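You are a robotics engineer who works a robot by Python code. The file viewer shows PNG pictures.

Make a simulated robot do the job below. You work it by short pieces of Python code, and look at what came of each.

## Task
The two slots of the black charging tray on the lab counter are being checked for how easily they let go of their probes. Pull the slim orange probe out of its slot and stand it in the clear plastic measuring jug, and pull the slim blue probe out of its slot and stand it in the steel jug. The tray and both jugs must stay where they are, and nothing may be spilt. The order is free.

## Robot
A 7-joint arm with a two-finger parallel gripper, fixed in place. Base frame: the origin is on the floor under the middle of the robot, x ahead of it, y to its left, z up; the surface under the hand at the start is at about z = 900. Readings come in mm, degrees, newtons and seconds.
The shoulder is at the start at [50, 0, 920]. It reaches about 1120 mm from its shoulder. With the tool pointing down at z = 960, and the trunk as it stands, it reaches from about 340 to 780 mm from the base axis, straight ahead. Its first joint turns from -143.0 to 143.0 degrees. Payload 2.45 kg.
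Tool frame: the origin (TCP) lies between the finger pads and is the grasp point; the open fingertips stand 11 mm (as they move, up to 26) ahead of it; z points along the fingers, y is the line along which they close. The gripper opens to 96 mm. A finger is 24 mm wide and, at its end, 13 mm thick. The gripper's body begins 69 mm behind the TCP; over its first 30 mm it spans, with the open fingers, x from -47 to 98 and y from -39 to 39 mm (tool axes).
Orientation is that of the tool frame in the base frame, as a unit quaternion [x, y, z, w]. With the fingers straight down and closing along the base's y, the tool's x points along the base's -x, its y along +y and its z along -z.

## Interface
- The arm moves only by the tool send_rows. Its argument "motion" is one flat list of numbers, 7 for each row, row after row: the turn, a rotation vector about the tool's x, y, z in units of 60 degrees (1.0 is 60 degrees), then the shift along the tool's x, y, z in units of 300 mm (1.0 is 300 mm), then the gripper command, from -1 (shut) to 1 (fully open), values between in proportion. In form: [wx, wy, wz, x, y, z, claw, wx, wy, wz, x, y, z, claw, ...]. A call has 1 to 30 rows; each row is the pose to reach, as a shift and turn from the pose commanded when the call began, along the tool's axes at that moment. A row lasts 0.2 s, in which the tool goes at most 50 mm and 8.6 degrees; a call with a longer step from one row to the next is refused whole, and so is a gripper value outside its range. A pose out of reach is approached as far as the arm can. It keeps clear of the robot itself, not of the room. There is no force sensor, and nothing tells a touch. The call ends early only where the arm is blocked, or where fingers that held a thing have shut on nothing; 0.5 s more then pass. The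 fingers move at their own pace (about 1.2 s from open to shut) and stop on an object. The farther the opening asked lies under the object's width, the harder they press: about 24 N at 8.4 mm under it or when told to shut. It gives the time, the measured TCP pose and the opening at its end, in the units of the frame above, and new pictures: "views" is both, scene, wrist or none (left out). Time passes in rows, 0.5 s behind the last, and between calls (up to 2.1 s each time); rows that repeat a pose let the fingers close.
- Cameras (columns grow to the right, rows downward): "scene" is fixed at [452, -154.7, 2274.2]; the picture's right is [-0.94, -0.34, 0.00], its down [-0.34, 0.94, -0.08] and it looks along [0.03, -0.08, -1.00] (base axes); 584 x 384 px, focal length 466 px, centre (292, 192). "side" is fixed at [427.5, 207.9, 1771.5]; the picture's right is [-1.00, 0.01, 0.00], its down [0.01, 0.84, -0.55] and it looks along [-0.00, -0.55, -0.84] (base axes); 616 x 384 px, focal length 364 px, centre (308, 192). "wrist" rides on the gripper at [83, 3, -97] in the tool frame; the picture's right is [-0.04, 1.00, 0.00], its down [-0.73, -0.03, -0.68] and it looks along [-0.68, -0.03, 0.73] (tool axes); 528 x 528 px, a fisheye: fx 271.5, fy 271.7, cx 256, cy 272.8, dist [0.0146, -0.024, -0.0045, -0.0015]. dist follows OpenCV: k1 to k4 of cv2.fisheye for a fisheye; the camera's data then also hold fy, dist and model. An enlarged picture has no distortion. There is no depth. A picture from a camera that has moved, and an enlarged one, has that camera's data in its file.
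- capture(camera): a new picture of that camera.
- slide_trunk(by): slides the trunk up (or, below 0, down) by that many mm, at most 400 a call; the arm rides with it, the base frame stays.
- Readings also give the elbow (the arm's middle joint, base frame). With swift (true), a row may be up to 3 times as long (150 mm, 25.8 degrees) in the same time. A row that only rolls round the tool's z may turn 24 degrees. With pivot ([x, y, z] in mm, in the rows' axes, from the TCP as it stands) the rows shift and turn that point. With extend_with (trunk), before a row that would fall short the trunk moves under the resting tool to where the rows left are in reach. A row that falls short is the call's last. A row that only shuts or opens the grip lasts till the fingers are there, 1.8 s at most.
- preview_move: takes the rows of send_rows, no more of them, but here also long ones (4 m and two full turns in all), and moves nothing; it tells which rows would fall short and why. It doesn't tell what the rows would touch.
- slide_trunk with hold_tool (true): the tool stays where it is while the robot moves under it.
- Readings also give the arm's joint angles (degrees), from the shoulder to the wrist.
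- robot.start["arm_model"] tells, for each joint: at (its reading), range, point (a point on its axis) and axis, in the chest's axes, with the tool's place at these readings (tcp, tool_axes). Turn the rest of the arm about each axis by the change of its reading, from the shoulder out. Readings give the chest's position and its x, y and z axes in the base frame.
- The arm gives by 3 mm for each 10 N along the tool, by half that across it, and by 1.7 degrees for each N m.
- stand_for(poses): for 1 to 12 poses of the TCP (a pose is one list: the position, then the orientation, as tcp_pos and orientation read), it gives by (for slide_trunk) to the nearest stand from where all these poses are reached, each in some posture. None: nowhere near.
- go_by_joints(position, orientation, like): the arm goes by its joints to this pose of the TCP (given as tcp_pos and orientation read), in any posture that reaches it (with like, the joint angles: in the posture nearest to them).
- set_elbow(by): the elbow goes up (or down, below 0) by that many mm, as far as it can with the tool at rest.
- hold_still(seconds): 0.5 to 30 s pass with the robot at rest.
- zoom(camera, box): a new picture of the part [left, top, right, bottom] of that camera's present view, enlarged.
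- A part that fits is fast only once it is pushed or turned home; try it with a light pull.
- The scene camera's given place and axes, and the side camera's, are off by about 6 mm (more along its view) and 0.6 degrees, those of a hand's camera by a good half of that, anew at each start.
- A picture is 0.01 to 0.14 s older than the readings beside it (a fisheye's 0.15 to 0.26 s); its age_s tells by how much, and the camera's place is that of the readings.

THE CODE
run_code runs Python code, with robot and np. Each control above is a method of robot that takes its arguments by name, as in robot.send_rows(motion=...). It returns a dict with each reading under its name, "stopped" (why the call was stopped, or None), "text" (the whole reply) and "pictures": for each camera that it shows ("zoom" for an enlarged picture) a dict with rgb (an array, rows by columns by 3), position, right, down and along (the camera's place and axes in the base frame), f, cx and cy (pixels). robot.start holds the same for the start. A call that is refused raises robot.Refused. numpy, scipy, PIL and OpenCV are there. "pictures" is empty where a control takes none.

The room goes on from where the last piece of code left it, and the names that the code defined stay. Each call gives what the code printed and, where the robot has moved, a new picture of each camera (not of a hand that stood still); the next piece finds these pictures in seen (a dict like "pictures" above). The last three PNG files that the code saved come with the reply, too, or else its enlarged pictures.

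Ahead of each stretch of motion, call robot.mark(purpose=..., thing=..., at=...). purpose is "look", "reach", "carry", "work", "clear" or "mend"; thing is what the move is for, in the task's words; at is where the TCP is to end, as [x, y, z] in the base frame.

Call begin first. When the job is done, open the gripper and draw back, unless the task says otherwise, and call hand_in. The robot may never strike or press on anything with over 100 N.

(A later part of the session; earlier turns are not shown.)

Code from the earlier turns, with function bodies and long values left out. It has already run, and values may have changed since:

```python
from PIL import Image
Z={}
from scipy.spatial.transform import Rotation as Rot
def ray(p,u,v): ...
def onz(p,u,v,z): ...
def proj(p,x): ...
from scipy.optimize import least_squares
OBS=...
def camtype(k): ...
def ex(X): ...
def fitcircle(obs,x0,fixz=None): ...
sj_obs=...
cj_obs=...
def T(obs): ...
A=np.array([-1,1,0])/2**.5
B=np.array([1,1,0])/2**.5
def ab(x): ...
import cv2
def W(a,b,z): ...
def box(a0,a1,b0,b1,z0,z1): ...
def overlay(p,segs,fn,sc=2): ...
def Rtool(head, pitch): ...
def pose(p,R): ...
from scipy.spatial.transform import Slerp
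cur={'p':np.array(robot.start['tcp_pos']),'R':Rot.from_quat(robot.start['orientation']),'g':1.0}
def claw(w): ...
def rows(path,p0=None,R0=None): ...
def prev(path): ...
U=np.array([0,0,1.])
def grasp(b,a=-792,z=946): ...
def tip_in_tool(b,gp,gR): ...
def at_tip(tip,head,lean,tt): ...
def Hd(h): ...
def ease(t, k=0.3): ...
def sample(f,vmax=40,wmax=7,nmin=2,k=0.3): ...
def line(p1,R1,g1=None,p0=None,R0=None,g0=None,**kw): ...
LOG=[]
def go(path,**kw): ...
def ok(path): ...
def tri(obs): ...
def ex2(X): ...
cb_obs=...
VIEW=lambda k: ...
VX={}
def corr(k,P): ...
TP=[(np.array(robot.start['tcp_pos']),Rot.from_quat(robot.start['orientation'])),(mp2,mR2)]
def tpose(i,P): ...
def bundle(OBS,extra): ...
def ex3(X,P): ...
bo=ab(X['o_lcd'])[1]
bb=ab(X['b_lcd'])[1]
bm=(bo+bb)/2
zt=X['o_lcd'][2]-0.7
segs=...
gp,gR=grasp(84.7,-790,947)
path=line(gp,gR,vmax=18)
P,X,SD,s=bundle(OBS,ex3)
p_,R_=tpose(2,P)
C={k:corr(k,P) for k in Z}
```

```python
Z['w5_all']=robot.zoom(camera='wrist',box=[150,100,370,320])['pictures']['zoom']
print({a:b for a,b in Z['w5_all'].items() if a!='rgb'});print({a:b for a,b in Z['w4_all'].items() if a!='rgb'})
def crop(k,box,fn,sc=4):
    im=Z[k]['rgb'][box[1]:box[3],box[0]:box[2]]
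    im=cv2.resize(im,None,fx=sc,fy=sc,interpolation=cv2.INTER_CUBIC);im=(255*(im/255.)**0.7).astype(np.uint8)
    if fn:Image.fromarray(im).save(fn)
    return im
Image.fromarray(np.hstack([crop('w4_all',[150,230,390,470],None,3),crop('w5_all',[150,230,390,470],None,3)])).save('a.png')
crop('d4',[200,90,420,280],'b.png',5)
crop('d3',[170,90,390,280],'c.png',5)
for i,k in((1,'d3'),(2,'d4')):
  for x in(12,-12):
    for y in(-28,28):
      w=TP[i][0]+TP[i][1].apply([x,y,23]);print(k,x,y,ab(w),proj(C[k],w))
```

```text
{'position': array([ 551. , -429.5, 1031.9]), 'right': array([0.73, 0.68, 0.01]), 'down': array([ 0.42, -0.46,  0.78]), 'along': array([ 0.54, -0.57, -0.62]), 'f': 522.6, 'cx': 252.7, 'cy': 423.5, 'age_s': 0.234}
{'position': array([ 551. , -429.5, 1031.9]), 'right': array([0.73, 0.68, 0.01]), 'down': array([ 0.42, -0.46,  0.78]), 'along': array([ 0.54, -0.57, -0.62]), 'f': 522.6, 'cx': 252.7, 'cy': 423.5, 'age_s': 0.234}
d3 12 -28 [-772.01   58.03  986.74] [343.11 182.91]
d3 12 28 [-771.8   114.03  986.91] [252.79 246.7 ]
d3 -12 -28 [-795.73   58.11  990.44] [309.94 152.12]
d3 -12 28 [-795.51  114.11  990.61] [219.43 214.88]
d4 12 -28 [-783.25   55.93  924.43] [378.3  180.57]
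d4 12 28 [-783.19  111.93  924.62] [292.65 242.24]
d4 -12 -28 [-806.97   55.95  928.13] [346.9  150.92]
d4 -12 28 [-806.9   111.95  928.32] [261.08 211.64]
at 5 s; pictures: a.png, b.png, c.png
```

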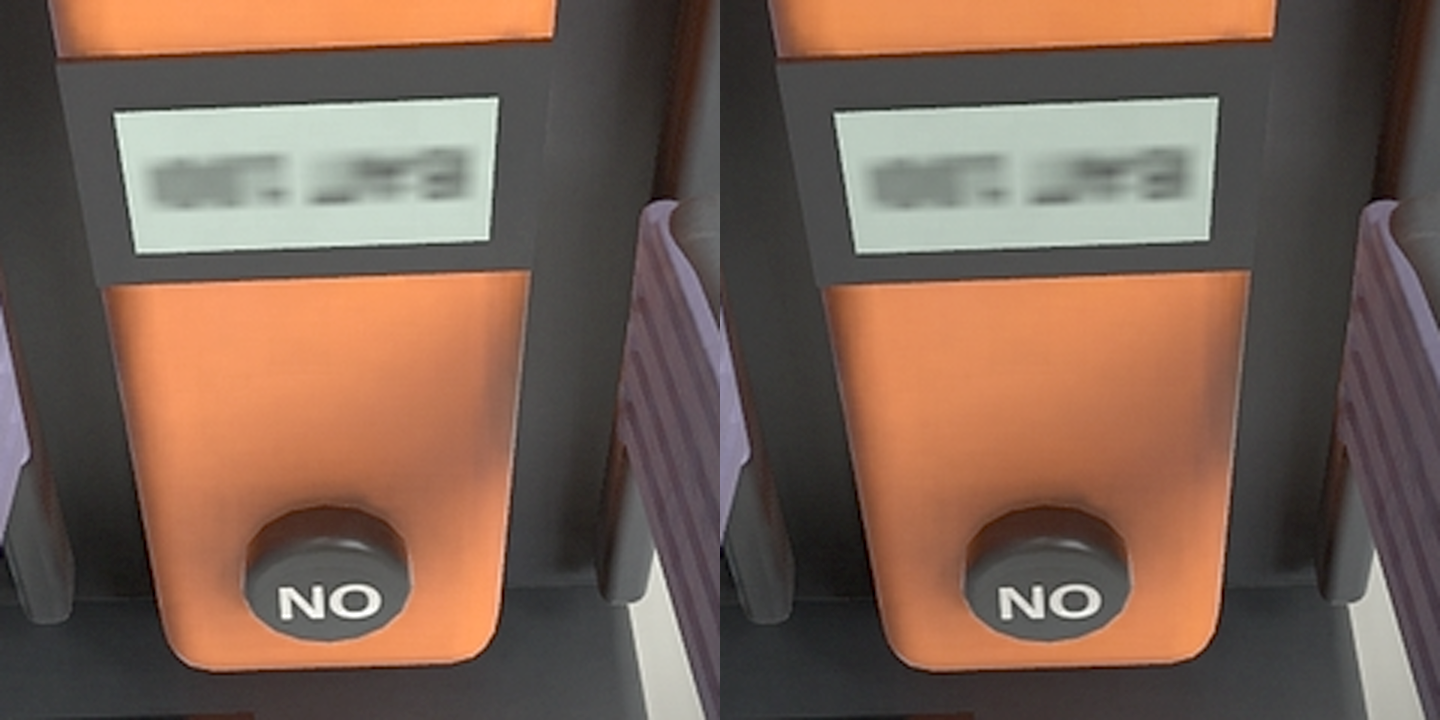

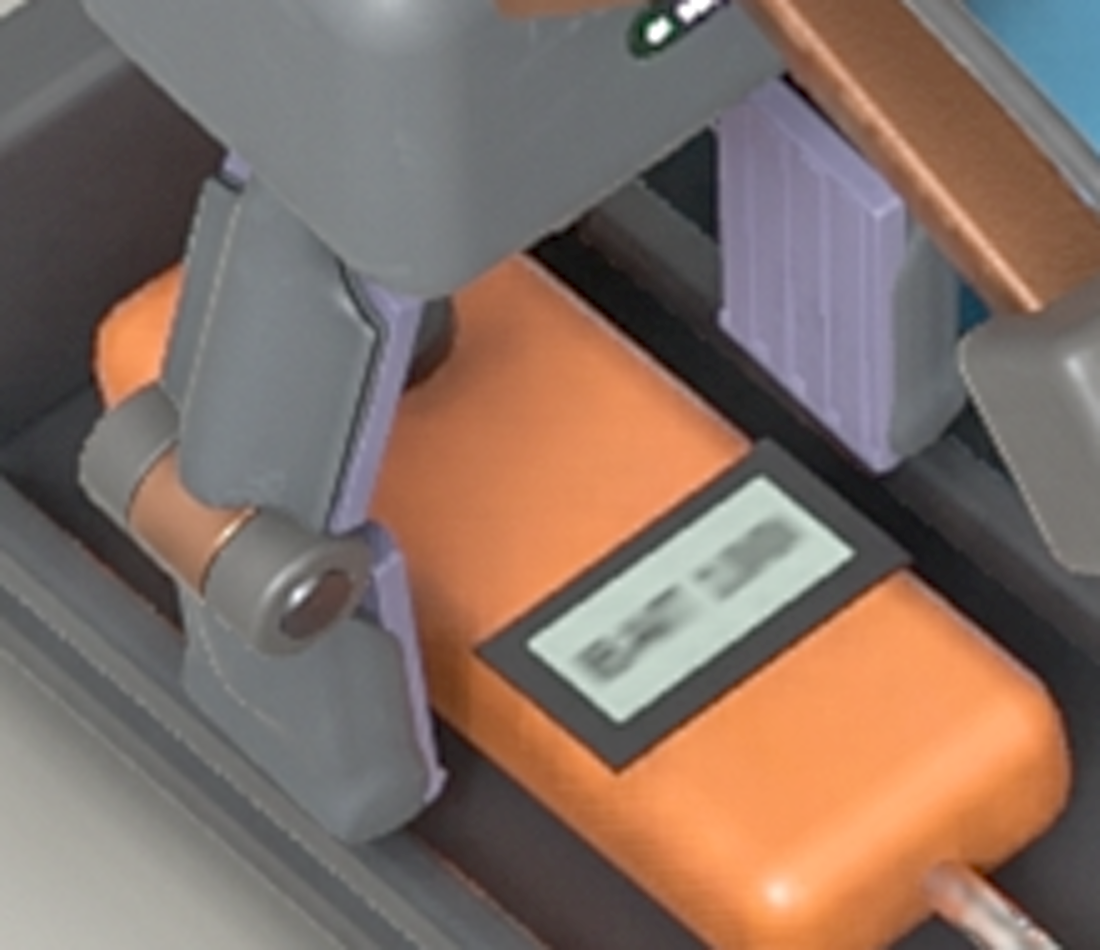

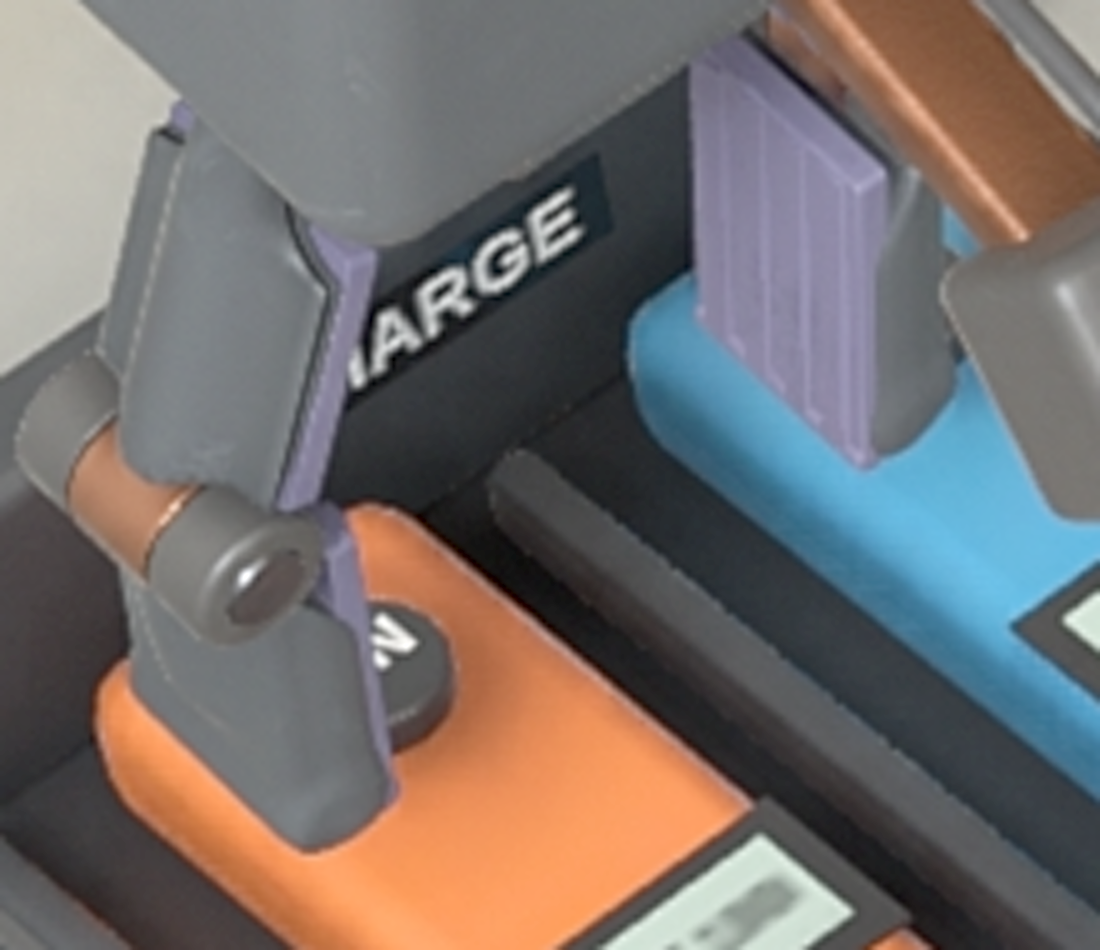

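```python
# lag model: a hand picture was taken a little back along the last motion
DIRS=[(np.zeros(3),np.zeros(3))]
for i in(1,2):
    d=TP[i][0]-TP[i-1][0];L=np.linalg.norm(d);DIRS.append((d/L,(TP[i][1]*TP[i-1][1].inv()).as_rotvec()/L))
NV=7
def corr(k,P):
    p=Z[k];c=P[6*camtype(k):6*camtype(k)+6]
    R=np.stack([p['right'],p['down'],p['along']],1)
    R2=R@Rot.from_rotvec(np.radians(c[3:])).as_matrix();pos=p['position']+R@c[:3]
    if k[0]=='w' and VIEW(k) is not None and len(P)>=18+NV*(1+VIEW(k)):
        i=VIEW(k);e=P[18+NV*i:18+NV*i+NV];E=Rot.from_rotvec(np.radians(e[3:6])-DIRS[i][1]*e[6]).as_matrix()
        pos=TP[i][0]+e[:3]-DIRS[i][0]*e[6]+E@(pos-TP[i][0]);R2=E@R2
    q=dict(p);q['position']=pos;q['right'],q['down'],q['along']=R2.T
    return q
def tpose(i,P):
    e=P[18+NV*i:18+NV*i+NV];return TP[i][0]+e[:3],Rot.from_rotvec(np.radians(e[3:6]))*TP[i][1]
def lagpose(i,P):
    p,R=tpose(i,P);l=P[18+NV*i+6];return p-DIRS[i][0]*l,Rot.from_rotvec(-DIRS[i][1]*l)*R
PADS={'pRn':[12,28,23],'pRf':[-12,28,23],'pLn':[12,-28,23],'pLf':[-12,-28,23]}
PADOBS=[(n,o) for n in PADS for o in OBS[n] if o[0][0]=='w']+[('pLn',('d3',343,183)),('pLf',('d3',309.5,154)),('pRn',('d3',249.6,248.5)),('pLn',('d4',375.6,184)),('pLf',('d4',344.5,154.5)),('pRn',('d4',289,245.5))]
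for n in PADS:OBS.pop(n)
OBS['o_l1']+=[('d4',371,200.2)];OBS['o_l2']=[o for o in OBS['o_l2'] if o[0]!='d_back']+[('d4',324,234.8)];OBS['o_l3']+=[('d4',305.2,218.6)];OBS['o_l4']+=[('d4',352.4,184.8)]
DV={'d3':1,'d4':2}
def bundle(OBS):
    names=list(OBS);nP=18+NV*len(TP)
    X0=[X[n] if n in X else tri(OBS[n])[0] for n in names]
    keys=sorted({o[0] for n in names for o in OBS[n]}|{o[0] for n,o in PADOBS})
    def res(x):
        P=x[:nP];dz=x[nP];X=dict(zip(names,x[nP+1:].reshape(-1,3)));r=[dz/1.5]
        C={k:corr(k,P) for k in keys}
        for n in names:
            w=3 if n in('o_root','b_root','sieve','rail_tip') else 1.2
            for k,u,v in OBS[n]: r+=list((proj(C[k],X[n])-[u,v])/w)
        for n,(k,u,v) in PADOBS:
            p,R=lagpose(VIEW(k),P) if k[0]=='w' else tpose(DV[k],P)
            r+=list((proj(C[k],p+R.apply(np.array(PADS[n])+[0,0,dz]))-[u,v])/2)
        r+=list(P/np.array([4,4,8,.4,.4,.4]*2+[2,2,4,.22,.22,.22]+[.7,.7,.7,.12,.12,.12,8]*len(TP)))
        r+=[(X['knuckle'][0]-294.8)/1.5,(X['ftip'][0]-294.8)/1.5,(X['ftip'][1]-(-397.3+58))/4,(X['ftip'][2]-1203)/3]
        zl=np.array([X[n][2] for n in('o_l1','o_l2','o_l3','o_l4','o_lcd','b_lcd')])
        return np.array(r+ex(X)+list((zl-zl.mean())/.3))
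    s=least_squares(res,np.r_[np.zeros(nP+1),np.ravel(X0)],loss='soft_l1',f_scale=2)
    sd=np.sqrt(np.diag(np.linalg.inv(s.jac.T@s.jac)));print('pad dz',s.x[nP],'rms',np.sqrt(np.mean(s.fun**2)))
    return s.x[:nP],dict(zip(names,s.x[nP+1:].reshape(-1,3))),dict(zip(names,sd[nP+1:].reshape(-1,3))),s
P,X,SD,s=bundle(OBS)
print(P[:18].reshape(-1,6));print(P[18:].reshape(-1,NV))
p_,R_=tpose(2,P);print(ab(p_),ab(cur['p']))
for n in X:
    if n[0] in 'obr':print(n,ab(X[n]),SD[n], R_.inv().apply(X[n]-p_))
C={k:corr(k,P) for k in Z}
print('steel rim',fitcircle(sj_obs,[600,-50,1020,48]))
print('clear rim',fitcircle(cj_obs,[350,-650,1040,48]))
print('clear base',fitcircle(cb_obs,[350,-650,900,48]))
```

```text
pad dz 0.23069511414274724 rms 0.5734832664779826
[[-0.36  1.32 -7.76 -0.18 -0.48 -0.  ]
 [ 1.54  1.49 -1.8   0.16  0.09  0.26]
 [ 1.08  2.83  4.08  0.07 -0.14  0.07]]
[[ 0.33 -0.53  0.13 -0.08 -0.02  0.02 -0.  ]
 [-0.38  0.48 -0.23  0.09  0.03 -0.05  2.91]
 [ 0.   -0.05  0.08  0.01 -0.01 -0.01  7.98]]
[-791.57   83.83  949.18] [-790.    84.7  947. ]
o_on [-826.66   85.17  939.41] [0.86 0.88 1.8 ] [-33.16   1.28  15.07]
b_on [-826.84   15.1   939.19] [0.83 0.94 1.84] [-33.28 -68.79  15.07]
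o_tip [-632.32   85.01  920.81] [0.91 0.82 2.03] [161.73   1.23   3.5 ]
b_tip [-632.59   15.02  919.57] [0.87 0.88 2.07] [161.68 -68.76   4.53]
o_root [-741.69   85.05  919.28] [1.09 1.08 3.28] [53.89  1.17 21.86]
b_root [-740.9    14.95  920.56] [0.89 1.37 2.72] [ 54.51 -68.93  20.23]
o_lcd [-776.99   85.39  933.74] [0.75 0.75 1.75] [16.79  1.53 13.02]
b_lcd [-776.95   14.94  934.02] [0.68 0.84 1.74] [ 16.81 -68.93  12.49]
o_l1 [-769.86   70.13  934.05] [0.71 0.75 1.75] [ 23.79 -13.73  11.56]
o_l2 [-769.98  100.18  934.06] [0.79 0.7  1.75] [23.66 16.32 11.68]
o_l3 [-784.24  100.25  934.05] [0.81 0.74 1.75] [ 9.57 16.38 13.88]
o_l4 [-784.04   69.94  934.13] [0.74 0.79 1.75] [  9.77 -13.93  13.66]
rail_tip [-673.45   50.24  922.12] [0.84 0.82 2.05] [120.89 -33.57   8.43]
steel rim (array([ 596.24,  -51.26, 1026.71,   46.75]), np.float64(1.2392653761835533))
clear rim (array([ 379.29, -593.66, 1028.94,   47.96]), np.float64(1.494355228758728))
clear base (array([ 380.42, -593.72,  897.32,   51.06]), np.float64(1.0714492082801783))
at 5 s; pictures: none, as the robot has not moved
```

```python
r=go([(cur['p'],cur['R'],-1.0)])
gO=(cur['mp'].copy(),cur['mR'])
if 32<r['grip_width']<42:
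    up=gp+U*45+A*7
    robot.mark(purpose='work',thing='slim orange probe: pull it out of its slot',at=[float(v) for v in up])
    path=line(up,gR,vmax=11)
    if ok(path):
        go(path)
        Z['w6_all']=robot.zoom(camera='wrist',box=[150,100,370,320])['pictures']['zoom']
        Z['d6']=robot.zoom(camera='side',box=[205,100,305,200])['pictures']['zoom']
```

```text
clock: 6.0
tcp_pos: [617.8, -500.4, 951.3]
orientation: [0.38, 0.922, -0.031, 0.073]
grip_width: 40.2
joint angles: [42.5, 24.4, -1.0, 2.2, -0.3, 29.7, 4.4]
elbow: [414.6, -321.6, 1219.5]
joints allow a turn about the tool's z of: [170.0, -180.0]
trunk travel left (down, up): [-580.0, 60.0]
chest position: [0.3, -0.4, 1004.0]
chest axes: [[1.0, 0.0, 0.0003], [0.0, 1.0, -0.0001], [-0.0003, 0.0001, 1.0]]
stopped None err [-0.71 -1.68  4.3 ] [ 0.06 -0.09 -0.21]
clock: 7.7
tcp_pos: [614.1, -494.0, 991.5]
orientation: [0.381, 0.921, -0.029, 0.073]
grip_width: 40.2
joint angles: [45.3, 23.7, -2.8, 1.2, 1.1, 31.7, 5.3]
elbow: [407.5, -317.3, 1243.0]
joints allow a turn about the tool's z of: [170.0, -180.0]
trunk travel left (down, up): [-580.0, 60.0]
chest position: [0.7, -0.6, 1003.8]
chest axes: [[1.0, 0.0, -0.0001], [0.0, 1.0, 0.0001], [0.0001, -0.0001, 1.0]]
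stopped None err [ 0.54 -0.23 -0.5 ] [-0.13 -0.01 -0.04]
at 8 s; pictures: scene, wrist, side, 076_zoom.png, 077_zoom.png
```

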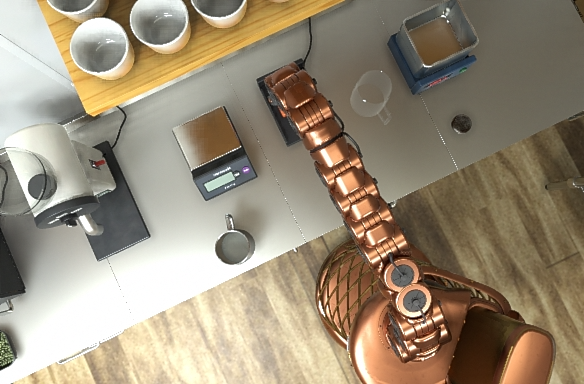

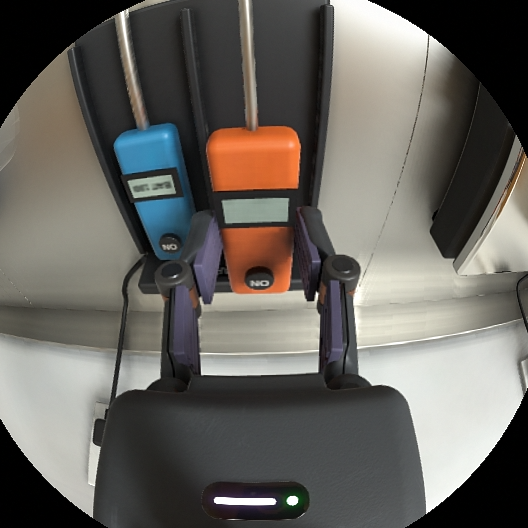

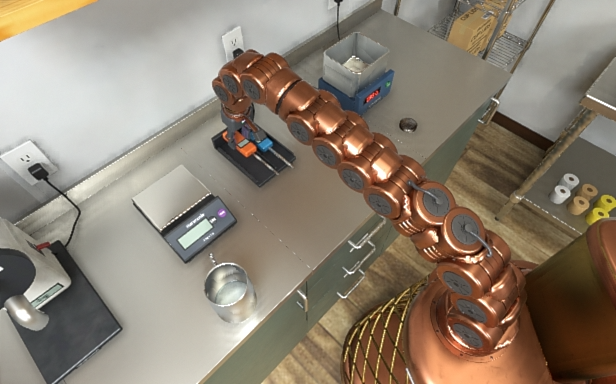

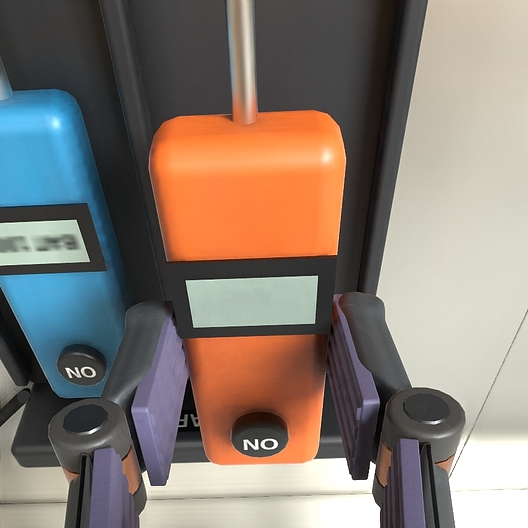

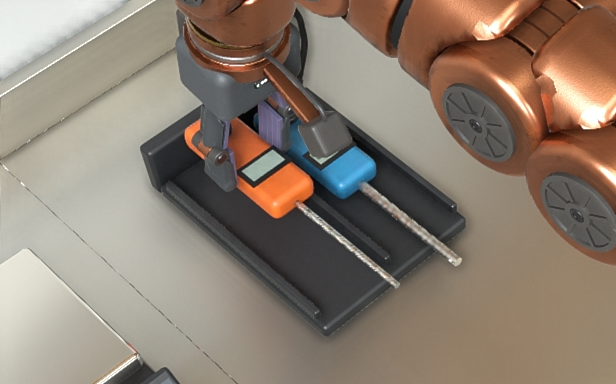

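```python
C={k:corr(k,P) for k in Z}
def rigid(obs,x0,cen,prior=None):
    def f(x,n):return Rot.from_rotvec(np.radians(x[3:])).apply(X[n]-cen)+cen+x[:3]
    def res(x):
        r=[]
        for n,k,u,v in obs:r+=list((proj(C[k],f(x,n))-[u,v])/(3 if 'root' in n else 1))
        return r+(list(prior(x)) if prior else [])
    s=least_squares(res,x0);print('fit',s.x,'max res',np.abs(s.fun).max())
    return s.x,(lambda w:Rot.from_rotvec(np.radians(s.x[3:])).apply(w-cen)+cen+s.x[:3])
x,F=rigid([('o_l1','w6_all',186,280),('o_l2','w6_all',319,275),('o_l3','w6_all',316,323),('o_l4','w6_all',193,328),('o_on','w6_all',260,444),('o_root','w6_all',245,120),('o_tip','d6',397,286),('o_root','d6',299,204),('o_lcd','d6',263,166)],[0,0,40,0,0,0],X['o_lcd'])
toT=lambda w:cur['mR'].inv().apply(w-cur['mp'])
tipO=toT(F(X['o_tip']));RpO=cur['mR'].inv()*Rot.from_rotvec(np.radians(x[3:]))
print('tip in tool',tipO,'axis',RpO.apply(A),'normal',RpO.apply(U),'lcd',toT(F(X['o_lcd'])))
for nm,a,b,z in(('b_tip',(462,260),(458,262),919.6),('rail',(391,253),(386,256),921),('corner',(330,328),(326,331),909),('wall',(146,146),(141,149),949)):
    print(nm,ab(onz(C['d6'],*b,z))-ab(onz(C['d_tray'],*a,z)))
Image.fromarray(np.vstack([crop('d_tray',[120,120,500,350],None,3),crop('d6',[120,120,500,350],None,3)])).save('a.png')
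```

```text
fit [-4.71  4.33 40.52 -0.61  0.3  -0.17] max res 1.3855958359322926
tip in tool [160.44   0.19   5.66] axis [ 0.99  0.   -0.15] normal [-0.15  0.01 -0.99] lcd [15.49  0.18 15.  ]
b_tip [-0.82  3.47  0.  ]
rail [-0.62  4.63  0.  ]
corner [-0.1   3.89  0.  ]
wall [-0.3   4.63  0.  ]
at 8 s; pictures: a.png
```

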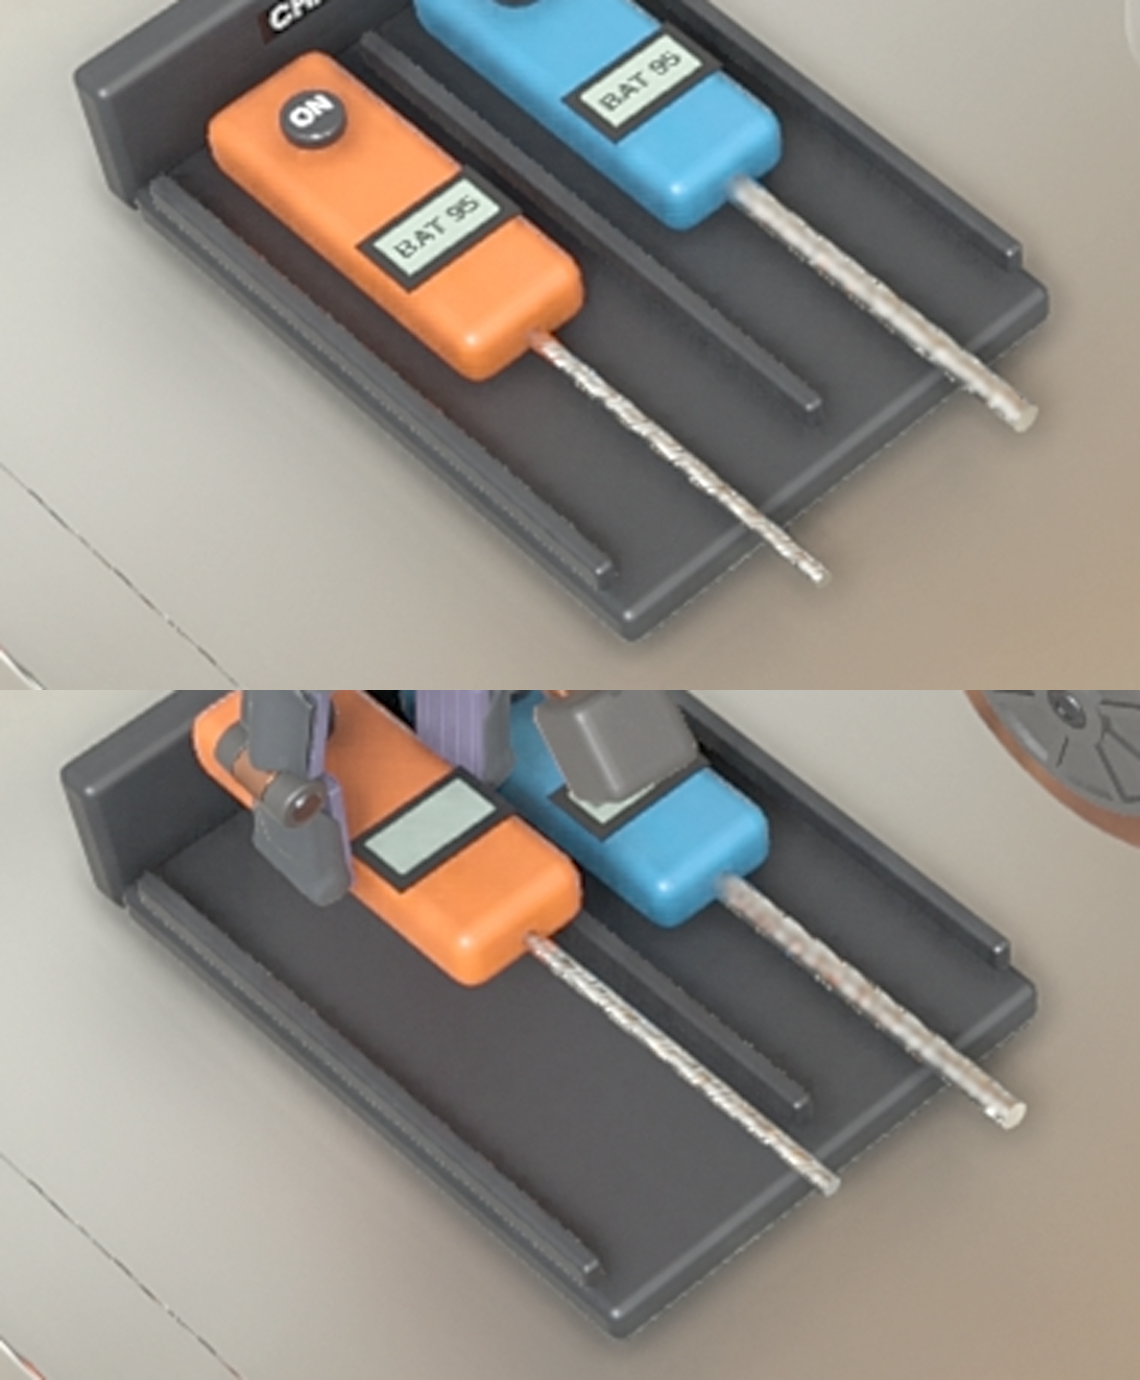

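```python
CJ=np.array([379.8,-593.7,0]);SJ=np.array([596.2,-51.3,0])
def grid(x0,x1,y0,y1,z0,z1,st=8):
    g=[np.linspace(a,b,max(2,int(abs(b-a)/st)+1)) for a,b in((x0,x1),(y0,y1),(z0,z1))]
    return np.stack(np.meshgrid(*g),-1).reshape(-1,3)
def handpts(w):
    return np.vstack([grid(-12,12,w/2,w/2+20,-20,26),grid(-12,12,-w/2-20,-w/2,-20,26),grid(-14,14,-w/2-22,w/2+22,-69,-20),grid(-47,35,-39,39,-130,-69),grid(30,80,-8,14,-125,-95),grid(68,118,-16,22,-130,-82),grid(-65,65,-65,65,-280,-140,20)])
def probepts(tip,Rp):
    a=Rp.apply(A);b=Rp.apply(B);n=Rp.apply(U)
    g=np.vstack([grid(0,108,-3,3,-3,3),grid(108,218,-20,20,-12,12)])
    return tip-np.outer(g[:,0],a)+np.outer(g[:,1],b)+np.outer(g[:,2],n)
def dbox(q,lo,hi):return np.linalg.norm(np.maximum(np.maximum(np.array(lo)-q,q-np.array(hi)),0),axis=1).min()
def djug(w,J,top):
    r=np.linalg.norm(w[:,:2]-J[:2],axis=1);return np.hypot(np.maximum(np.abs(r-47.5)-2.5,0),np.maximum(w[:,2]-top,0)).min()
EXTRA={}
def clear(path,pts_):
    out={}
    full=[(cur['p'],cur['R'],0)]+list(path)
    for (p0,R0,_),(p1,R1,_) in zip(full,full[1:]):
      sl=Slerp([0,1],Rot.concatenate([R0,R1]))
      for t in(.33,.67,1):
        w=p0+(p1-p0)*t+sl(t).apply(pts_);q=np.stack([w@A,w@B,w[:,2]],1);c=ab(CJ);s_=ab(SJ)
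        d={'counter':w[:,2].min()-900,'tray':min(dbox(q,[-875,-25,900],[-630,130,941]),dbox(q,[-875,-25,900],[-857,130,953])),'cj':djug(w,CJ,1031),'sj':djug(w,SJ,1029),
           'cjh':dbox(q,[c[0]+48,c[1]-10,915],[c[0]+95,c[1]+10,1015]),'sjh':dbox(q,[s_[0]-95,s_[1]-25,915],[s_[0]-48,s_[1]+10,1015]),
           'scale':dbox(q,[-850,245,900],[-620,420,965]),'bath':dbox(q,[-860,-500,900],[-615,-275,1075])}
        for k,v in EXTRA.items():d[k]=v.query(w)[0].min()
        for k in d:out[k]=min(out.get(k,1e9),round(float(d[k]),1))
    return out
def bez(ps):
    ps=np.array(ps,float);n=len(ps)-1
    from math import comb
    return lambda s:sum(comb(n,i)*s**i*(1-s)**(n-i)*ps[i] for i in range(n+1))
def sstep(s,a,b):
    t=np.clip((s-a)/(b-a),0,1);return float(ease(t,0.25))
def at_tip(tip,head,lean,tt,off=8.6):
    R=Rtool(head,lean-off);return np.asarray(tip)-R.apply(tt),R
HO=-85
p1,R1=at_tip(CJ+U*1056,HO,6,tipO)
p0,R0=cur['p'],cur['R']
bz=bez([p0,p0+U*130+A*25,p1+U*15+(p0-p1)*[.45,.45,0],p1]);sl=Slerp([0,1],Rot.concatenate([R0,R1]))
path=sample(lambda s:(bz(s),sl(np.clip(sstep(s,0,.95),0,1)),-1.0),vmax=32,wmax=6,k=.25)
print(len(path),ok(path),clear(path,handpts(40)),clear(path,probepts(tipO,RpO)))
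print(ab(T([('s_cj',502,180),('d_cj',484,195),('w_cj',165,78)])[0]))
def enh(k,box,sc):
    im=Z[k]['rgb'][box[1]:box[3],box[0]:box[2]].astype(np.float32).mean(2)
    im=cv2.resize(im,None,fx=sc,fy=sc,interpolation=cv2.INTER_CUBIC)
    h=cv2.GaussianBlur(im,(0,0),2)-cv2.GaussianBlur(im,(0,0),25)
    return np.clip(128+h*14,0,255).astype(np.uint8)
Image.fromarray(enh('d_cj',[195,180,445,350],4)).save('a.png')
Image.fromarray(enh('w_cj',[270,160,490,390],4)).save('b.png')
```

```text
would fall short: row 23 (row 23: joint 3, 7 at its end (1 is at the shoulder); short by 5.0 mm and 1.0 degrees; another posture of the arm reaches the last pose; with extend_with the robot looks for a place from which the rows are in reach)
23 False {'counter': 65.3, 'tray': 24.3, 'cj': 74.7, 'sj': 236.3, 'cjh': 86.8, 'sjh': 258.9, 'scale': 120.3, 'bath': 155.1} {'counter': 50.3, 'tray': 9.3, 'cj': 21.8, 'sj': 289.6, 'cjh': 60.2, 'sjh': 281.4, 'scale': 140.5, 'bath': 117.9}
[-642.07 -273.82  916.28]
at 8 s; pictures: scene, wrist, side, a.png, b.png
```

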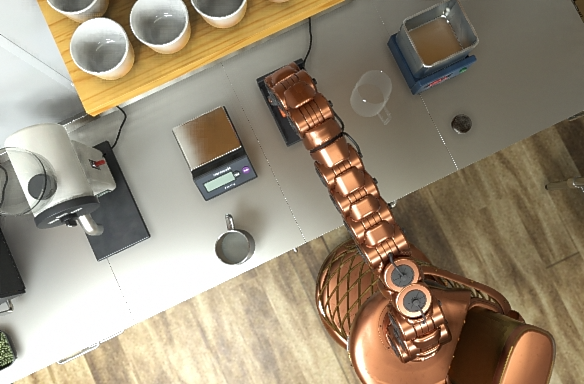

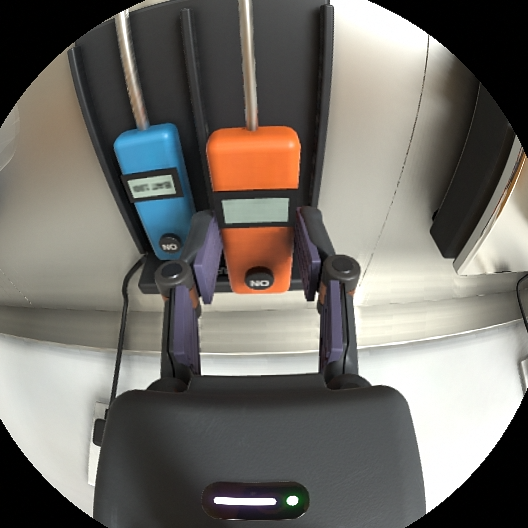

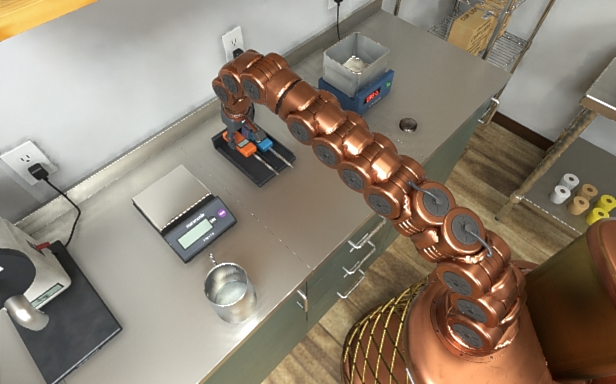

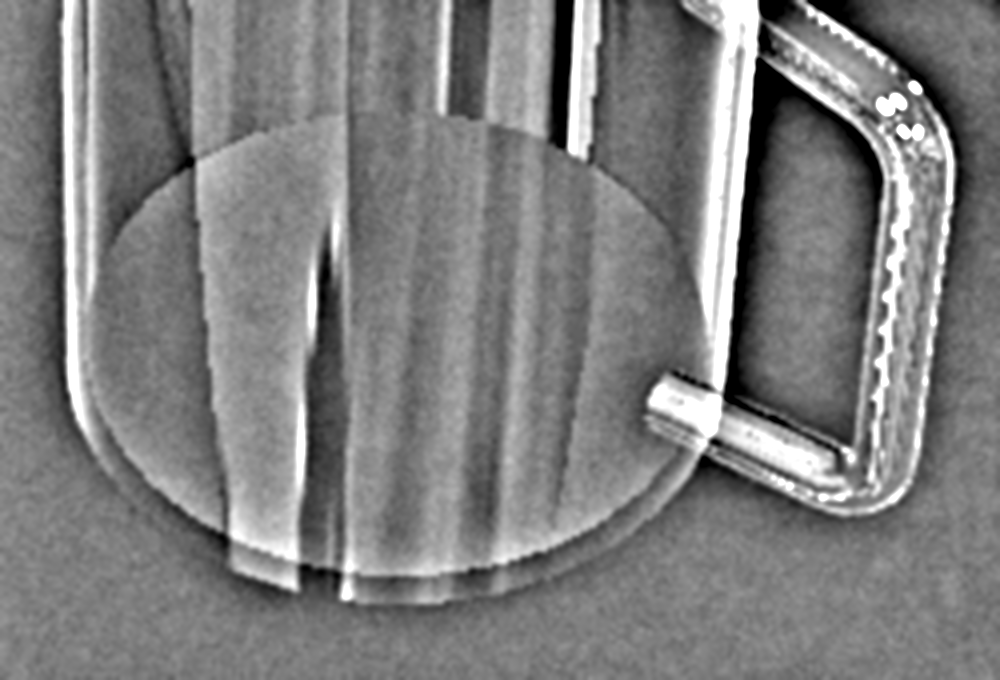

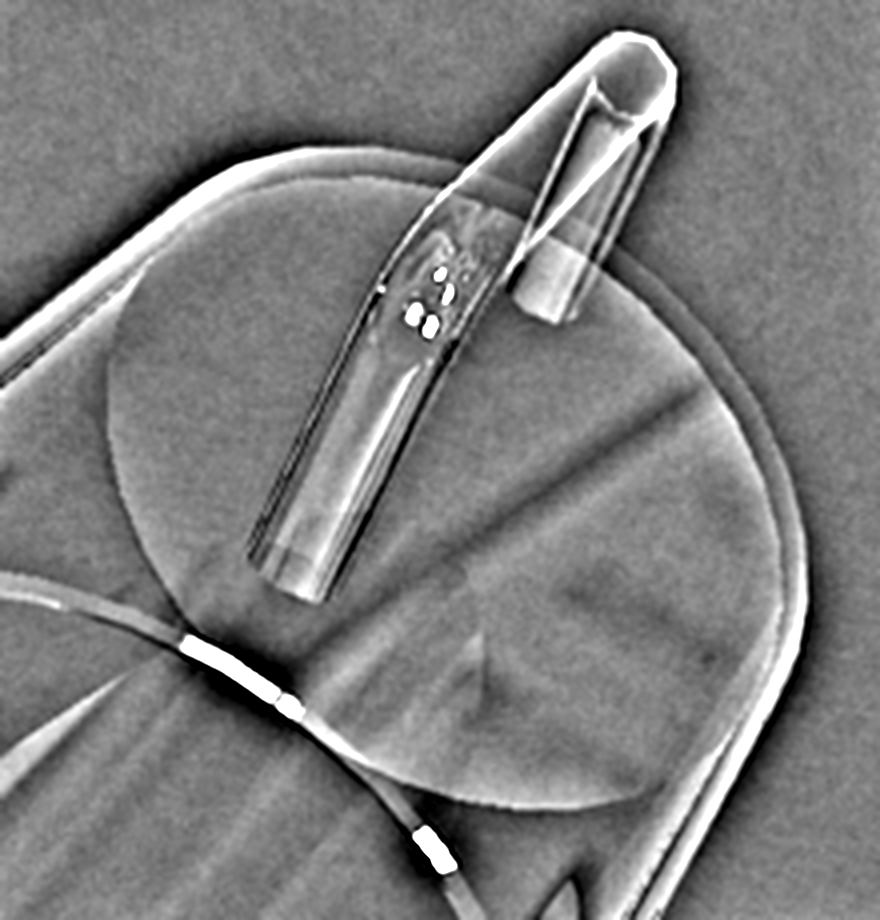

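```python
fl={'d_cj':[(195+u/4,180+v/4) for u,v in[(88,335),(130,215),(260,130),(400,113),(530,132),(650,212),(711,350),(660,480),(540,553),(400,575),(260,548),(140,465)]],
    'w_cj':[(270+u/4,160+v/4) for u,v in[(108,400),(150,265),(340,178),(620,282),(740,430),(781,580),(660,788),(540,809),(400,783),(150,575)]]}
print('floor',fitcircle(fl,[380,-594,903,48]))
ob={'d_cj':[(195+u/4,180+v/4) for u,v in[(80,430),(150,515),(235,570),(400,603),(560,572),(670,500)]],'w_cj':[(270+u/4,160+v/4) for u,v in[(240,168),(350,146),(640,258),(760,410),(808,570)]]}
print('outer',fitcircle(ob,[380,-594,903,48]))
AM=robot.start['arm_model']
def FK(q,allp=False):
    Rm=np.eye(3);t=np.zeros(3);pp=[]
    for i in range(7):
        ax=np.array(AM['axis'][i]);pt=np.array(AM['point'][i]);pp.append(Rm@pt+t+[0.6,-0.6,1004])
        Ri=Rot.from_rotvec(ax*np.radians(q[i]-AM['at'][i])).as_matrix()
        t=t+Rm@(pt-Ri@pt);Rm=Rm@Ri
    p=Rm@np.array(AM['tcp'])+t+[0.6,-0.6,1004]
    return (p,Rot.from_matrix(Rm@np.array(AM['tool_axes']).T))+((pp,) if allp else ())
for r in LOG:print(FK(r['joint angles'])[0]-r['tcp_pos'])
GAIN=np.linalg.norm(AM['axis'],axis=1)
def IK(p,R,q0):
    def res(q):
        a,b=FK(q);return np.r_[a-p,np.degrees((R.inv()*b).as_rotvec())*5,(q-q0)*GAIN*0.03,q[2]*0.03]
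    return least_squares(res,q0).x
def trace(path,q=None,every=1):
    q=np.array(LOG[-1]['joint angles']) if q is None else q
    for i,(p,R,g) in enumerate(path):
        q=IK(p,R,q)
        if i%every==0 or i==len(path)-1:print(i,np.round(p),np.round(q))
    return q
az=lambda p:np.degrees(np.arctan2(p[1],p[0]-50))
p1,R1=at_tip(CJ+U*1056,-61,6,tipO)
bz=bez([p0,p0+U*130+A*25,p1+U*15+(p0-p1)*[.45,.45,0],p1])
def f(s):
    p=bz(s);return p,Rtool(az(p)+(-45-az(p0))*(1-sstep(s,0,.5)),81+(-2.6-81)*sstep(s,0,.95)),-1.0
path=sample(f,vmax=32,wmax=6,k=.25)
q=trace(path,every=2)
HO=-77
d2=line(*at_tip(CJ+U*905,HO,12.5,tipO),p0=path[-1][0],R0=path[-1][1],vmax=32)
trace(d2,q)
print(len(path),len(d2),ok((path+d2)[-30:]),clear(path+d2,handpts(40)),clear(path,probepts(tipO,RpO)))
```

```text
floor (array([ 380.03, -592.84,  903.02,   48.85]), np.float64(1.242435243046721))
outer (array([ 380.16, -592.75,  899.6 ,   51.65]), np.float64(0.44065342384467243))
[-48.52  34.61 -82.39]
[-60.89  47.69 -75.51]
[-60.18  47.12 -77.7 ]
[-52.51  37.55 -79.42]
0 [ 613. -493.  995.] [40. 23.  1. -3. -1. 35.  4.]
2 [ 609. -491. 1017.] [40. 23.  1. -3. -1. 36.  4.]
4 [ 595. -492. 1060.] [40. 22.  1. -3. -1. 36.  3.]
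6 [ 577. -497. 1096.] [ 42.  24.   1. -10.  -2.  40.   1.]
8 [ 555. -505. 1128.] [ 43.  27.   1. -16.  -1.  41.  -0.]
10 [ 530. -515. 1156.] [ 45.  28.   1. -20.  -0.  41.  -0.]
12 [ 503. -527. 1179.] [ 47.  29.   1. -23.   0.  40.  -0.]
14 [ 474. -541. 1197.] [ 50.  31.   1. -25.   1.  37.   0.]
16 [ 439. -556. 1211.] [ 53.  32.   1. -26.   1.  34.   0.]
18 [ 397. -573. 1217.] [ 57.  33.   1. -27.   1.  32.   1.]
20 [ 376. -581. 1216.] [ 59.  33.   1. -27.   1.  32.   1.]
21 [ 373. -582. 1216.] [ 59.  33.   1. -27.   1.  32.   0.]
0 [ 374. -583. 1209.] [ 59.  33.   1. -27.  -1.  32.   0.]
1 [ 375. -586. 1187.] [ 56.  34.   1. -27.  -5.  31.   0.]
2 [ 376. -589. 1156.] [ 53.  35.   1. -27. -11.  30.   1.]
3 [ 378. -592. 1125.] [ 51.  36.   1. -26. -17.  29.   2.]
4 [ 379. -596. 1095.] [ 48.  37.   1. -25. -23.  28.   5.]
5 [ 380. -598. 1073.] [ 47.  38.   1. -25. -27.  27.   7.]
6 [ 381. -599. 1065.] [ 46.  38.   1. -24. -29.  27.   8.]
22 7 True {'counter': 53.3, 'tray': 24.4, 'cj': 16.6, 'sj': 285.2, 'cjh': 11.3, 'sjh': 275.8, 'scale': 120.3, 'bath': 72.7} {'counter': 50.4, 'tray': 9.4, 'cj': 22.2, 'sj': 290.6, 'cjh': 60.6, 'sjh': 281.7, 'scale': 140.5, 'bath': 119.3}
at 8 s; pictures: scene, wrist, side
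```

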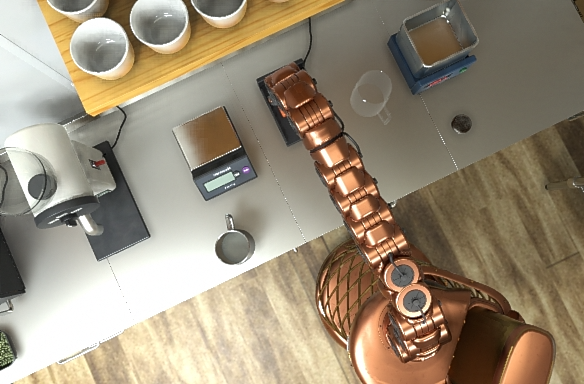

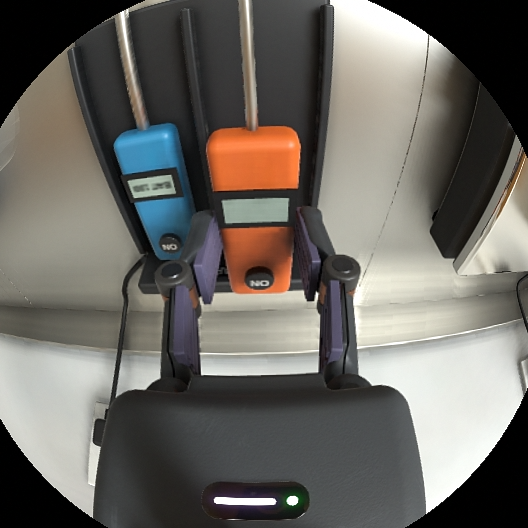

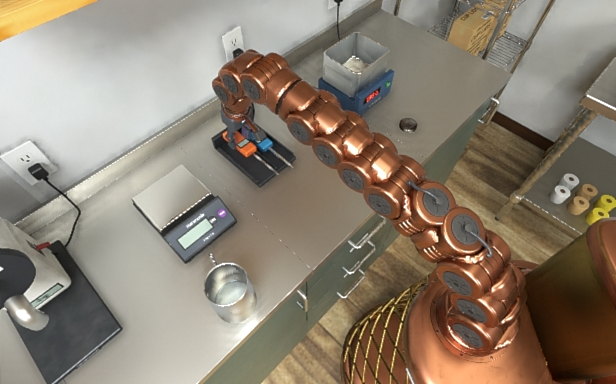

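```python
def FK2(q,L,trunk=1004):
    h0,l2,l23,l3,l34,l4,l46,l6,lt=L
    q=np.radians(q);R=Rot.from_rotvec([0,0,-q[0]]).as_matrix();p=np.array([50.6,-0.6,trunk-84.9]);pts=[]
    def adv(l):
        nonlocal p;p=p+R[:,2]*l
    def rot(ax,a):
        nonlocal R;pts.append(p.copy());R=R@Rot.from_rotvec(np.array(ax)*a).as_matrix()
    adv(h0)
    for i in range(3):rot([0,1,0],q[1]);adv(l2 if i<2 else l23)
    for i in range(2):rot([1,0,0],q[2]);adv(l3 if i<1 else l34)
    for i in range(4):rot([0,1,0],q[3]);adv(l4 if i<3 else l46)
    R=R@Rot.from_rotvec([0,0,q[4]]).as_matrix()
    for i in range(3):rot([0,1,0],q[5]);adv(l6 if i<2 else lt)
    R=R@Rot.from_rotvec([0,0,q[6]]).as_matrix()
    return p,Rot.from_matrix(R),np.array(pts)
def fitL():
    def res(L):
        p,R,pts=FK2(AM['at'],L);c=np.array([.6,-.6,1004]);r=list(p-c-AM['tcp'])
        for j,sl_ in((1,slice(0,3)),(2,slice(3,5)),(3,slice(5,9)),(5,slice(9,12))):r+=list(pts[sl_].mean(0)-c-AM['point'][j])
        for l in LOG:r+=list((FK2(l['joint angles'],L,l['chest position'][2])[0]-l['tcp_pos'])/2)
        return r+list((L-[150,70,70,70,70,70,120,60,150])/30)
    s=least_squares(res,np.array([150,70,70,70,70,70,120,60,150.]));print(s.x,np.abs(s.fun).max());return s.x
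LL=fitL()
for l in [robot.start]+LOG:
    p,R,_=FK2(l['joint angles'],LL);print(p-l['tcp_pos'],np.degrees((R.inv()*Rot.from_quat(l['orientation'])).as_rotvec()))
FK=lambda q:FK2(q,LL)[:2]
q=trace(path,every=1);q=trace(d2,q)
```

```text
[149.61  61.78  57.71  69.8  -41.01 150.07 -87.52 149.71 155.12] 50.1503520767605
[ 21.07 -35.38   3.63] [ 0.05 -0.08 -0.03]
[ 12.04 -10.58  -5.54] [ 0.06 -0.17 -0.1 ]
[ 5.98 -4.05  0.34] [0.04 0.04 0.01]
[ 6.7  -4.6  -1.85] [-0.12 -0.16 -0.15]
[11.55 -7.57 -2.74] [-0.05 -0.07 -0.02]
0 [ 613. -493.  995.] [46. 22. -3.  4.  2. 30.  5.]
1 [ 612. -492. 1003.] [45. 22. -3.  4.  1. 30.  5.]
2 [ 609. -491. 1017.] [45. 21. -2.  5.  1. 30.  5.]
3 [ 603. -491. 1037.] [45. 19. -2.  6.  2. 28.  4.]
4 [ 595. -492. 1060.] [45. 17. -2. 10.  2. 24.  3.]
5 [ 586. -494. 1079.] [46. 14. -2. 14.  3. 20.  2.]
6 [ 577. -497. 1096.] [46. 12. -2. 18.  3. 15.  1.]
7 [ 566. -500. 1113.] [46. 10. -2. 21.  3. 10. -0.]
8 [ 555. -505. 1128.] [46.  8. -1. 25.  3.  6. -1.]
9 [ 543. -510. 1142.] [46.  6. -0. 28.  3.  1. -2.]
10 [ 530. -515. 1156.] [47.  4.  0. 32.  2. -3. -2.]
11 [ 517. -521. 1168.] [48.  2.  0. 34.  2. -7. -2.]
12 [ 503. -527. 1179.] [ 49.   0.   1.  37.   1. -11.  -2.]
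13 [ 489. -534. 1188.] [ 51.  -1.   1.  40.   1. -15.  -2.]
14 [ 474. -541. 1197.] [ 52.  -2.   1.  42.   0. -19.  -1.]
15 [ 458. -548. 1204.] [ 54.  -3.   0.  45.   0. -23.  -1.]
16 [ 439. -556. 1211.] [ 55.  -4.   0.  47.  -0. -27.  -1.]
17 [ 416. -566. 1216.] [ 57.  -5.   0.  48.  -0. -30.  -0.]
18 [ 397. -573. 1217.] [ 59.  -5.  -0.  49.   0. -31.   0.]
19 [ 384. -578. 1217.] [ 60.  -5.  -0.  49.   0. -31.   1.]
20 [ 376. -581. 1216.] [ 60.  -5.  -0.  49.   0. -31.   1.]
21 [ 373. -582. 1216.] [ 61.  -5.  -0.  49.   0. -31.   1.]
0 [ 374. -583. 1209.] [ 60.  -5.  -0.  49.   2. -31.   0.]
1 [ 375. -586. 1187.] [ 58.  -4.   1.  49.   6. -32.  -1.]
2 [ 376. -589. 1156.] [ 55.  -3.   2.  49.  13. -33.  -2.]
3 [ 378. -592. 1125.] [ 53.  -2.   3.  49.  19. -33.  -2.]
4 [ 379. -596. 1095.] [ 50.  -0.   4.  48.  24. -34.  -3.]
5 [ 380. -598. 1073.] [ 49.   1.   5.  47.  28. -34.  -3.]
6 [ 381. -599. 1065.] [ 48.   2.   5.  47.  29. -34.  -2.]
at 8 s; pictures: none, as the robot has not moved
```

```python
def fitL():
    def res(L):
        p,R,pts=FK2(AM['at'],L);c=np.array([.6,-.6,1004]);r=list(p-c-AM['tcp'])
        for j,i in((1,2),(2,4),(3,8),(5,11)):r+=list(pts[i]-c-AM['point'][j])
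        for l in LOG:r+=list((FK2(l['joint angles'],L,l['chest position'][2])[0]-l['tcp_pos'])/2)
        return r+list((L-[90,70,70,70,70,70,120,60,200])/60)
    s=least_squares(res,np.array([90,70,70,70,70,70,120,60,200.]));print(s.x,np.abs(s.fun).max());return s.x
LL=fitL()
q=trace(path,every=1);q=trace(d2,q)
print(np.round(FK2(q,LL)[2]))
```

```text
[ 85.43  69.62  70.45  68.65  69.47  69.71 131.87  69.64 210.71] 1.2008604506095253
0 [ 613. -493.  995.] [45. 24. -3.  1.  1. 32.  5.]
1 [ 612. -492. 1003.] [44. 23. -2.  1.  1. 32.  5.]
2 [ 609. -491. 1017.] [44. 22. -2.  2.  1. 31.  5.]
3 [ 603. -491. 1037.] [45. 21. -2.  4.  1. 30.  4.]
4 [ 595. -492. 1060.] [45. 18. -2.  7.  2. 26.  3.]
5 [ 586. -494. 1079.] [46. 16. -2. 11.  2. 22.  3.]
6 [ 577. -497. 1096.] [46. 14. -2. 14.  2. 19.  2.]
7 [ 566. -500. 1113.] [46. 12. -2. 16.  2. 15.  1.]
8 [ 555. -505. 1128.] [46. 10. -1. 18.  2. 12. -0.]
9 [ 543. -510. 1142.] [47.  9. -1. 20.  2.  8. -1.]
10 [ 530. -515. 1156.] [47.  8. -0. 22.  2.  5. -1.]
11 [ 517. -521. 1168.] [48.  7. -0. 24.  2.  1. -2.]
12 [ 503. -527. 1179.] [49.  6.  0. 26.  2. -2. -2.]
13 [ 489. -534. 1188.] [50.  6.  0. 27.  1. -5. -2.]
14 [ 474. -541. 1197.] [52.  5.  1. 29.  1. -9. -2.]
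15 [ 458. -548. 1204.] [ 53.   5.   1.  30.   0. -12.  -2.]
16 [ 439. -556. 1211.] [ 55.   5.   1.  31.  -0. -16.  -1.]
17 [ 416. -566. 1216.] [ 57.   5.   1.  32.  -0. -18.  -1.]
18 [ 397. -573. 1217.] [ 59.   5.   1.  32.  -0. -19.  -1.]
19 [ 384. -578. 1217.] [ 60.   5.   1.  32.  -0. -19.  -1.]
20 [ 376. -581. 1216.] [ 61.   5.   1.  33.  -0. -19.  -1.]
21 [ 373. -582. 1216.] [ 61.   5.   1.  33.  -0. -19.  -1.]
0 [ 374. -583. 1209.] [ 60.   5.   0.  33.   1. -20.  -1.]
1 [ 375. -586. 1187.] [ 59.   6.   0.  33.   6. -20.  -3.]
2 [ 376. -589. 1156.] [ 56.   7.  -0.  33.  12. -21.  -5.]
3 [ 378. -592. 1125.] [ 54.   8.   0.  33.  18. -22.  -7.]
4 [ 379. -596. 1095.] [ 52.  10.   0.  32.  24. -23.  -9.]
5 [ 380. -598. 1073.] [ 50.  11.   0.  32.  28. -23.  -9.]
6 [ 381. -599. 1065.] [ 50.  11.   0.  32.  29. -23. -10.]
[[  51.   -1. 1005.]
 [  59.  -11. 1073.]
 [  76.  -31. 1137.]
 [ 101.  -60. 1196.]
 [ 125.  -89. 1254.]
 [ 149. -119. 1312.]
 [ 189. -167. 1341.]
 [ 233. -220. 1333.]
 [ 268. -262. 1289.]
 [ 297. -293. 1164.]
 [ 315. -335. 1111.]
 [ 334. -394. 1080.]]
at 8 s; pictures: none, as the robot has not moved
```

```python
HO=-82;CJ=np.array([379.8,-593.3,0])
p1,R1=at_tip(CJ+U*1056,HO,6,tipO)
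bz=bez([p0,p0+U*130+A*25,p1+U*15+(p0-p1)*[.45,.45,0],p1])
def f(s):
    p=bz(s);return p,Rtool(az(p)+(-45-az(p0))*(1-sstep(s,0,.45))+(HO-az(p1))*sstep(s,.6,1),81+(-2.6-81)*sstep(s,0,.85)),-1.0
path=sample(f,vmax=32,wmax=6.5,k=.25)
q=trace(path,every=2)
d2=line(*at_tip(CJ+U*905,HO,12.5,tipO),p0=path[-1][0],R0=path[-1][1],vmax=32)
print(len(path),len(d2),clear(path+d2,handpts(40)),clear(path,probepts(tipO,RpO)))
if ok(path+d2[2::2]):
    robot.mark(purpose='carry',thing='slim orange probe to the clear plastic measuring jug',at=[float(v) for v in d2[-1][0]])
    go(path)
    Z['w7_all']=robot.zoom(camera='wrist',box=[150,100,370,320])['pictures']['zoom']
    Z['d7']=robot.zoom(camera='side',box=[260,10,400,150])['pictures']['zoom']
    Z['s7']=robot.zoom(camera='scene',box=[330,40,430,140])['pictures']['zoom']
```

```text
0 [ 613. -493.  995.] [45. 24. -3.  1.  1. 32.  5.]
2 [ 609. -491. 1015.] [44. 22. -2.  2.  1. 31.  5.]
4 [ 598. -491. 1053.] [45. 18. -2.  7.  2. 26.  4.]
6 [ 583. -495. 1087.] [45. 14. -2. 14.  2. 18.  2.]
8 [ 564. -501. 1118.] [46. 10. -1. 19.  3. 11. -0.]
10 [ 541. -510. 1146.] [46.  8. -0. 23.  2.  3. -2.]
12 [ 517. -521. 1169.] [48.  6.  0. 27.  2. -4. -2.]
14 [ 490. -533. 1189.] [ 50.   6.   0.  29.   2. -11.  -2.]
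16 [ 462. -546. 1204.] [ 49.   6.  -1.  31.  14. -17.  -6.]
18 [ 427. -561. 1214.] [ 47.   6.  -2.  31.  30. -19. -13.]
20 [ 399. -572. 1217.] [ 46.   6.  -2.  31.  41. -20. -21.]
22 [ 380. -580. 1216.] [ 46.   6.  -1.  31.  43. -20. -23.]
23 [ 378. -581. 1216.] [ 46.   6.  -1.  31.  43. -20. -23.]
24 7 {'counter': 53.3, 'tray': 24.3, 'cj': 16.6, 'sj': 268.9, 'cjh': 20.2, 'sjh': 275.8, 'scale': 120.3, 'bath': 72.7} {'counter': 50.3, 'tray': 9.3, 'cj': 23.3, 'sj': 290.7, 'cjh': 60.2, 'sjh': 281.7, 'scale': 140.5, 'bath': 118.3}
clock: 12.8
tcp_pos: [377.8, -580.9, 1215.2]
orientation: [0.452, 0.523, -0.474, 0.546]
grip_width: 40.2
joint angles: [48.2, 6.5, -6.2, 30.5, 46.8, -18.9, -17.6]
elbow: [270.4, -180.8, 1368.3]
joints allow a turn about the tool's z of: [240.0, -180.0]
trunk travel left (down, up): [-580.0, 60.0]
chest position: [0.2, -1.2, 1004.2]
chest axes: [[1.0, 0.0, 0.0], [0.0, 1.0, 0.0], [0.0, 0.0, 1.0]]
stopped None err [-0.01 -0.38 -0.82] [-0.2   0.02 -0.12]
at 13 s; pictures: scene, wrist, side, 085_zoom.png, 086_zoom.png, 087_zoom.png
```

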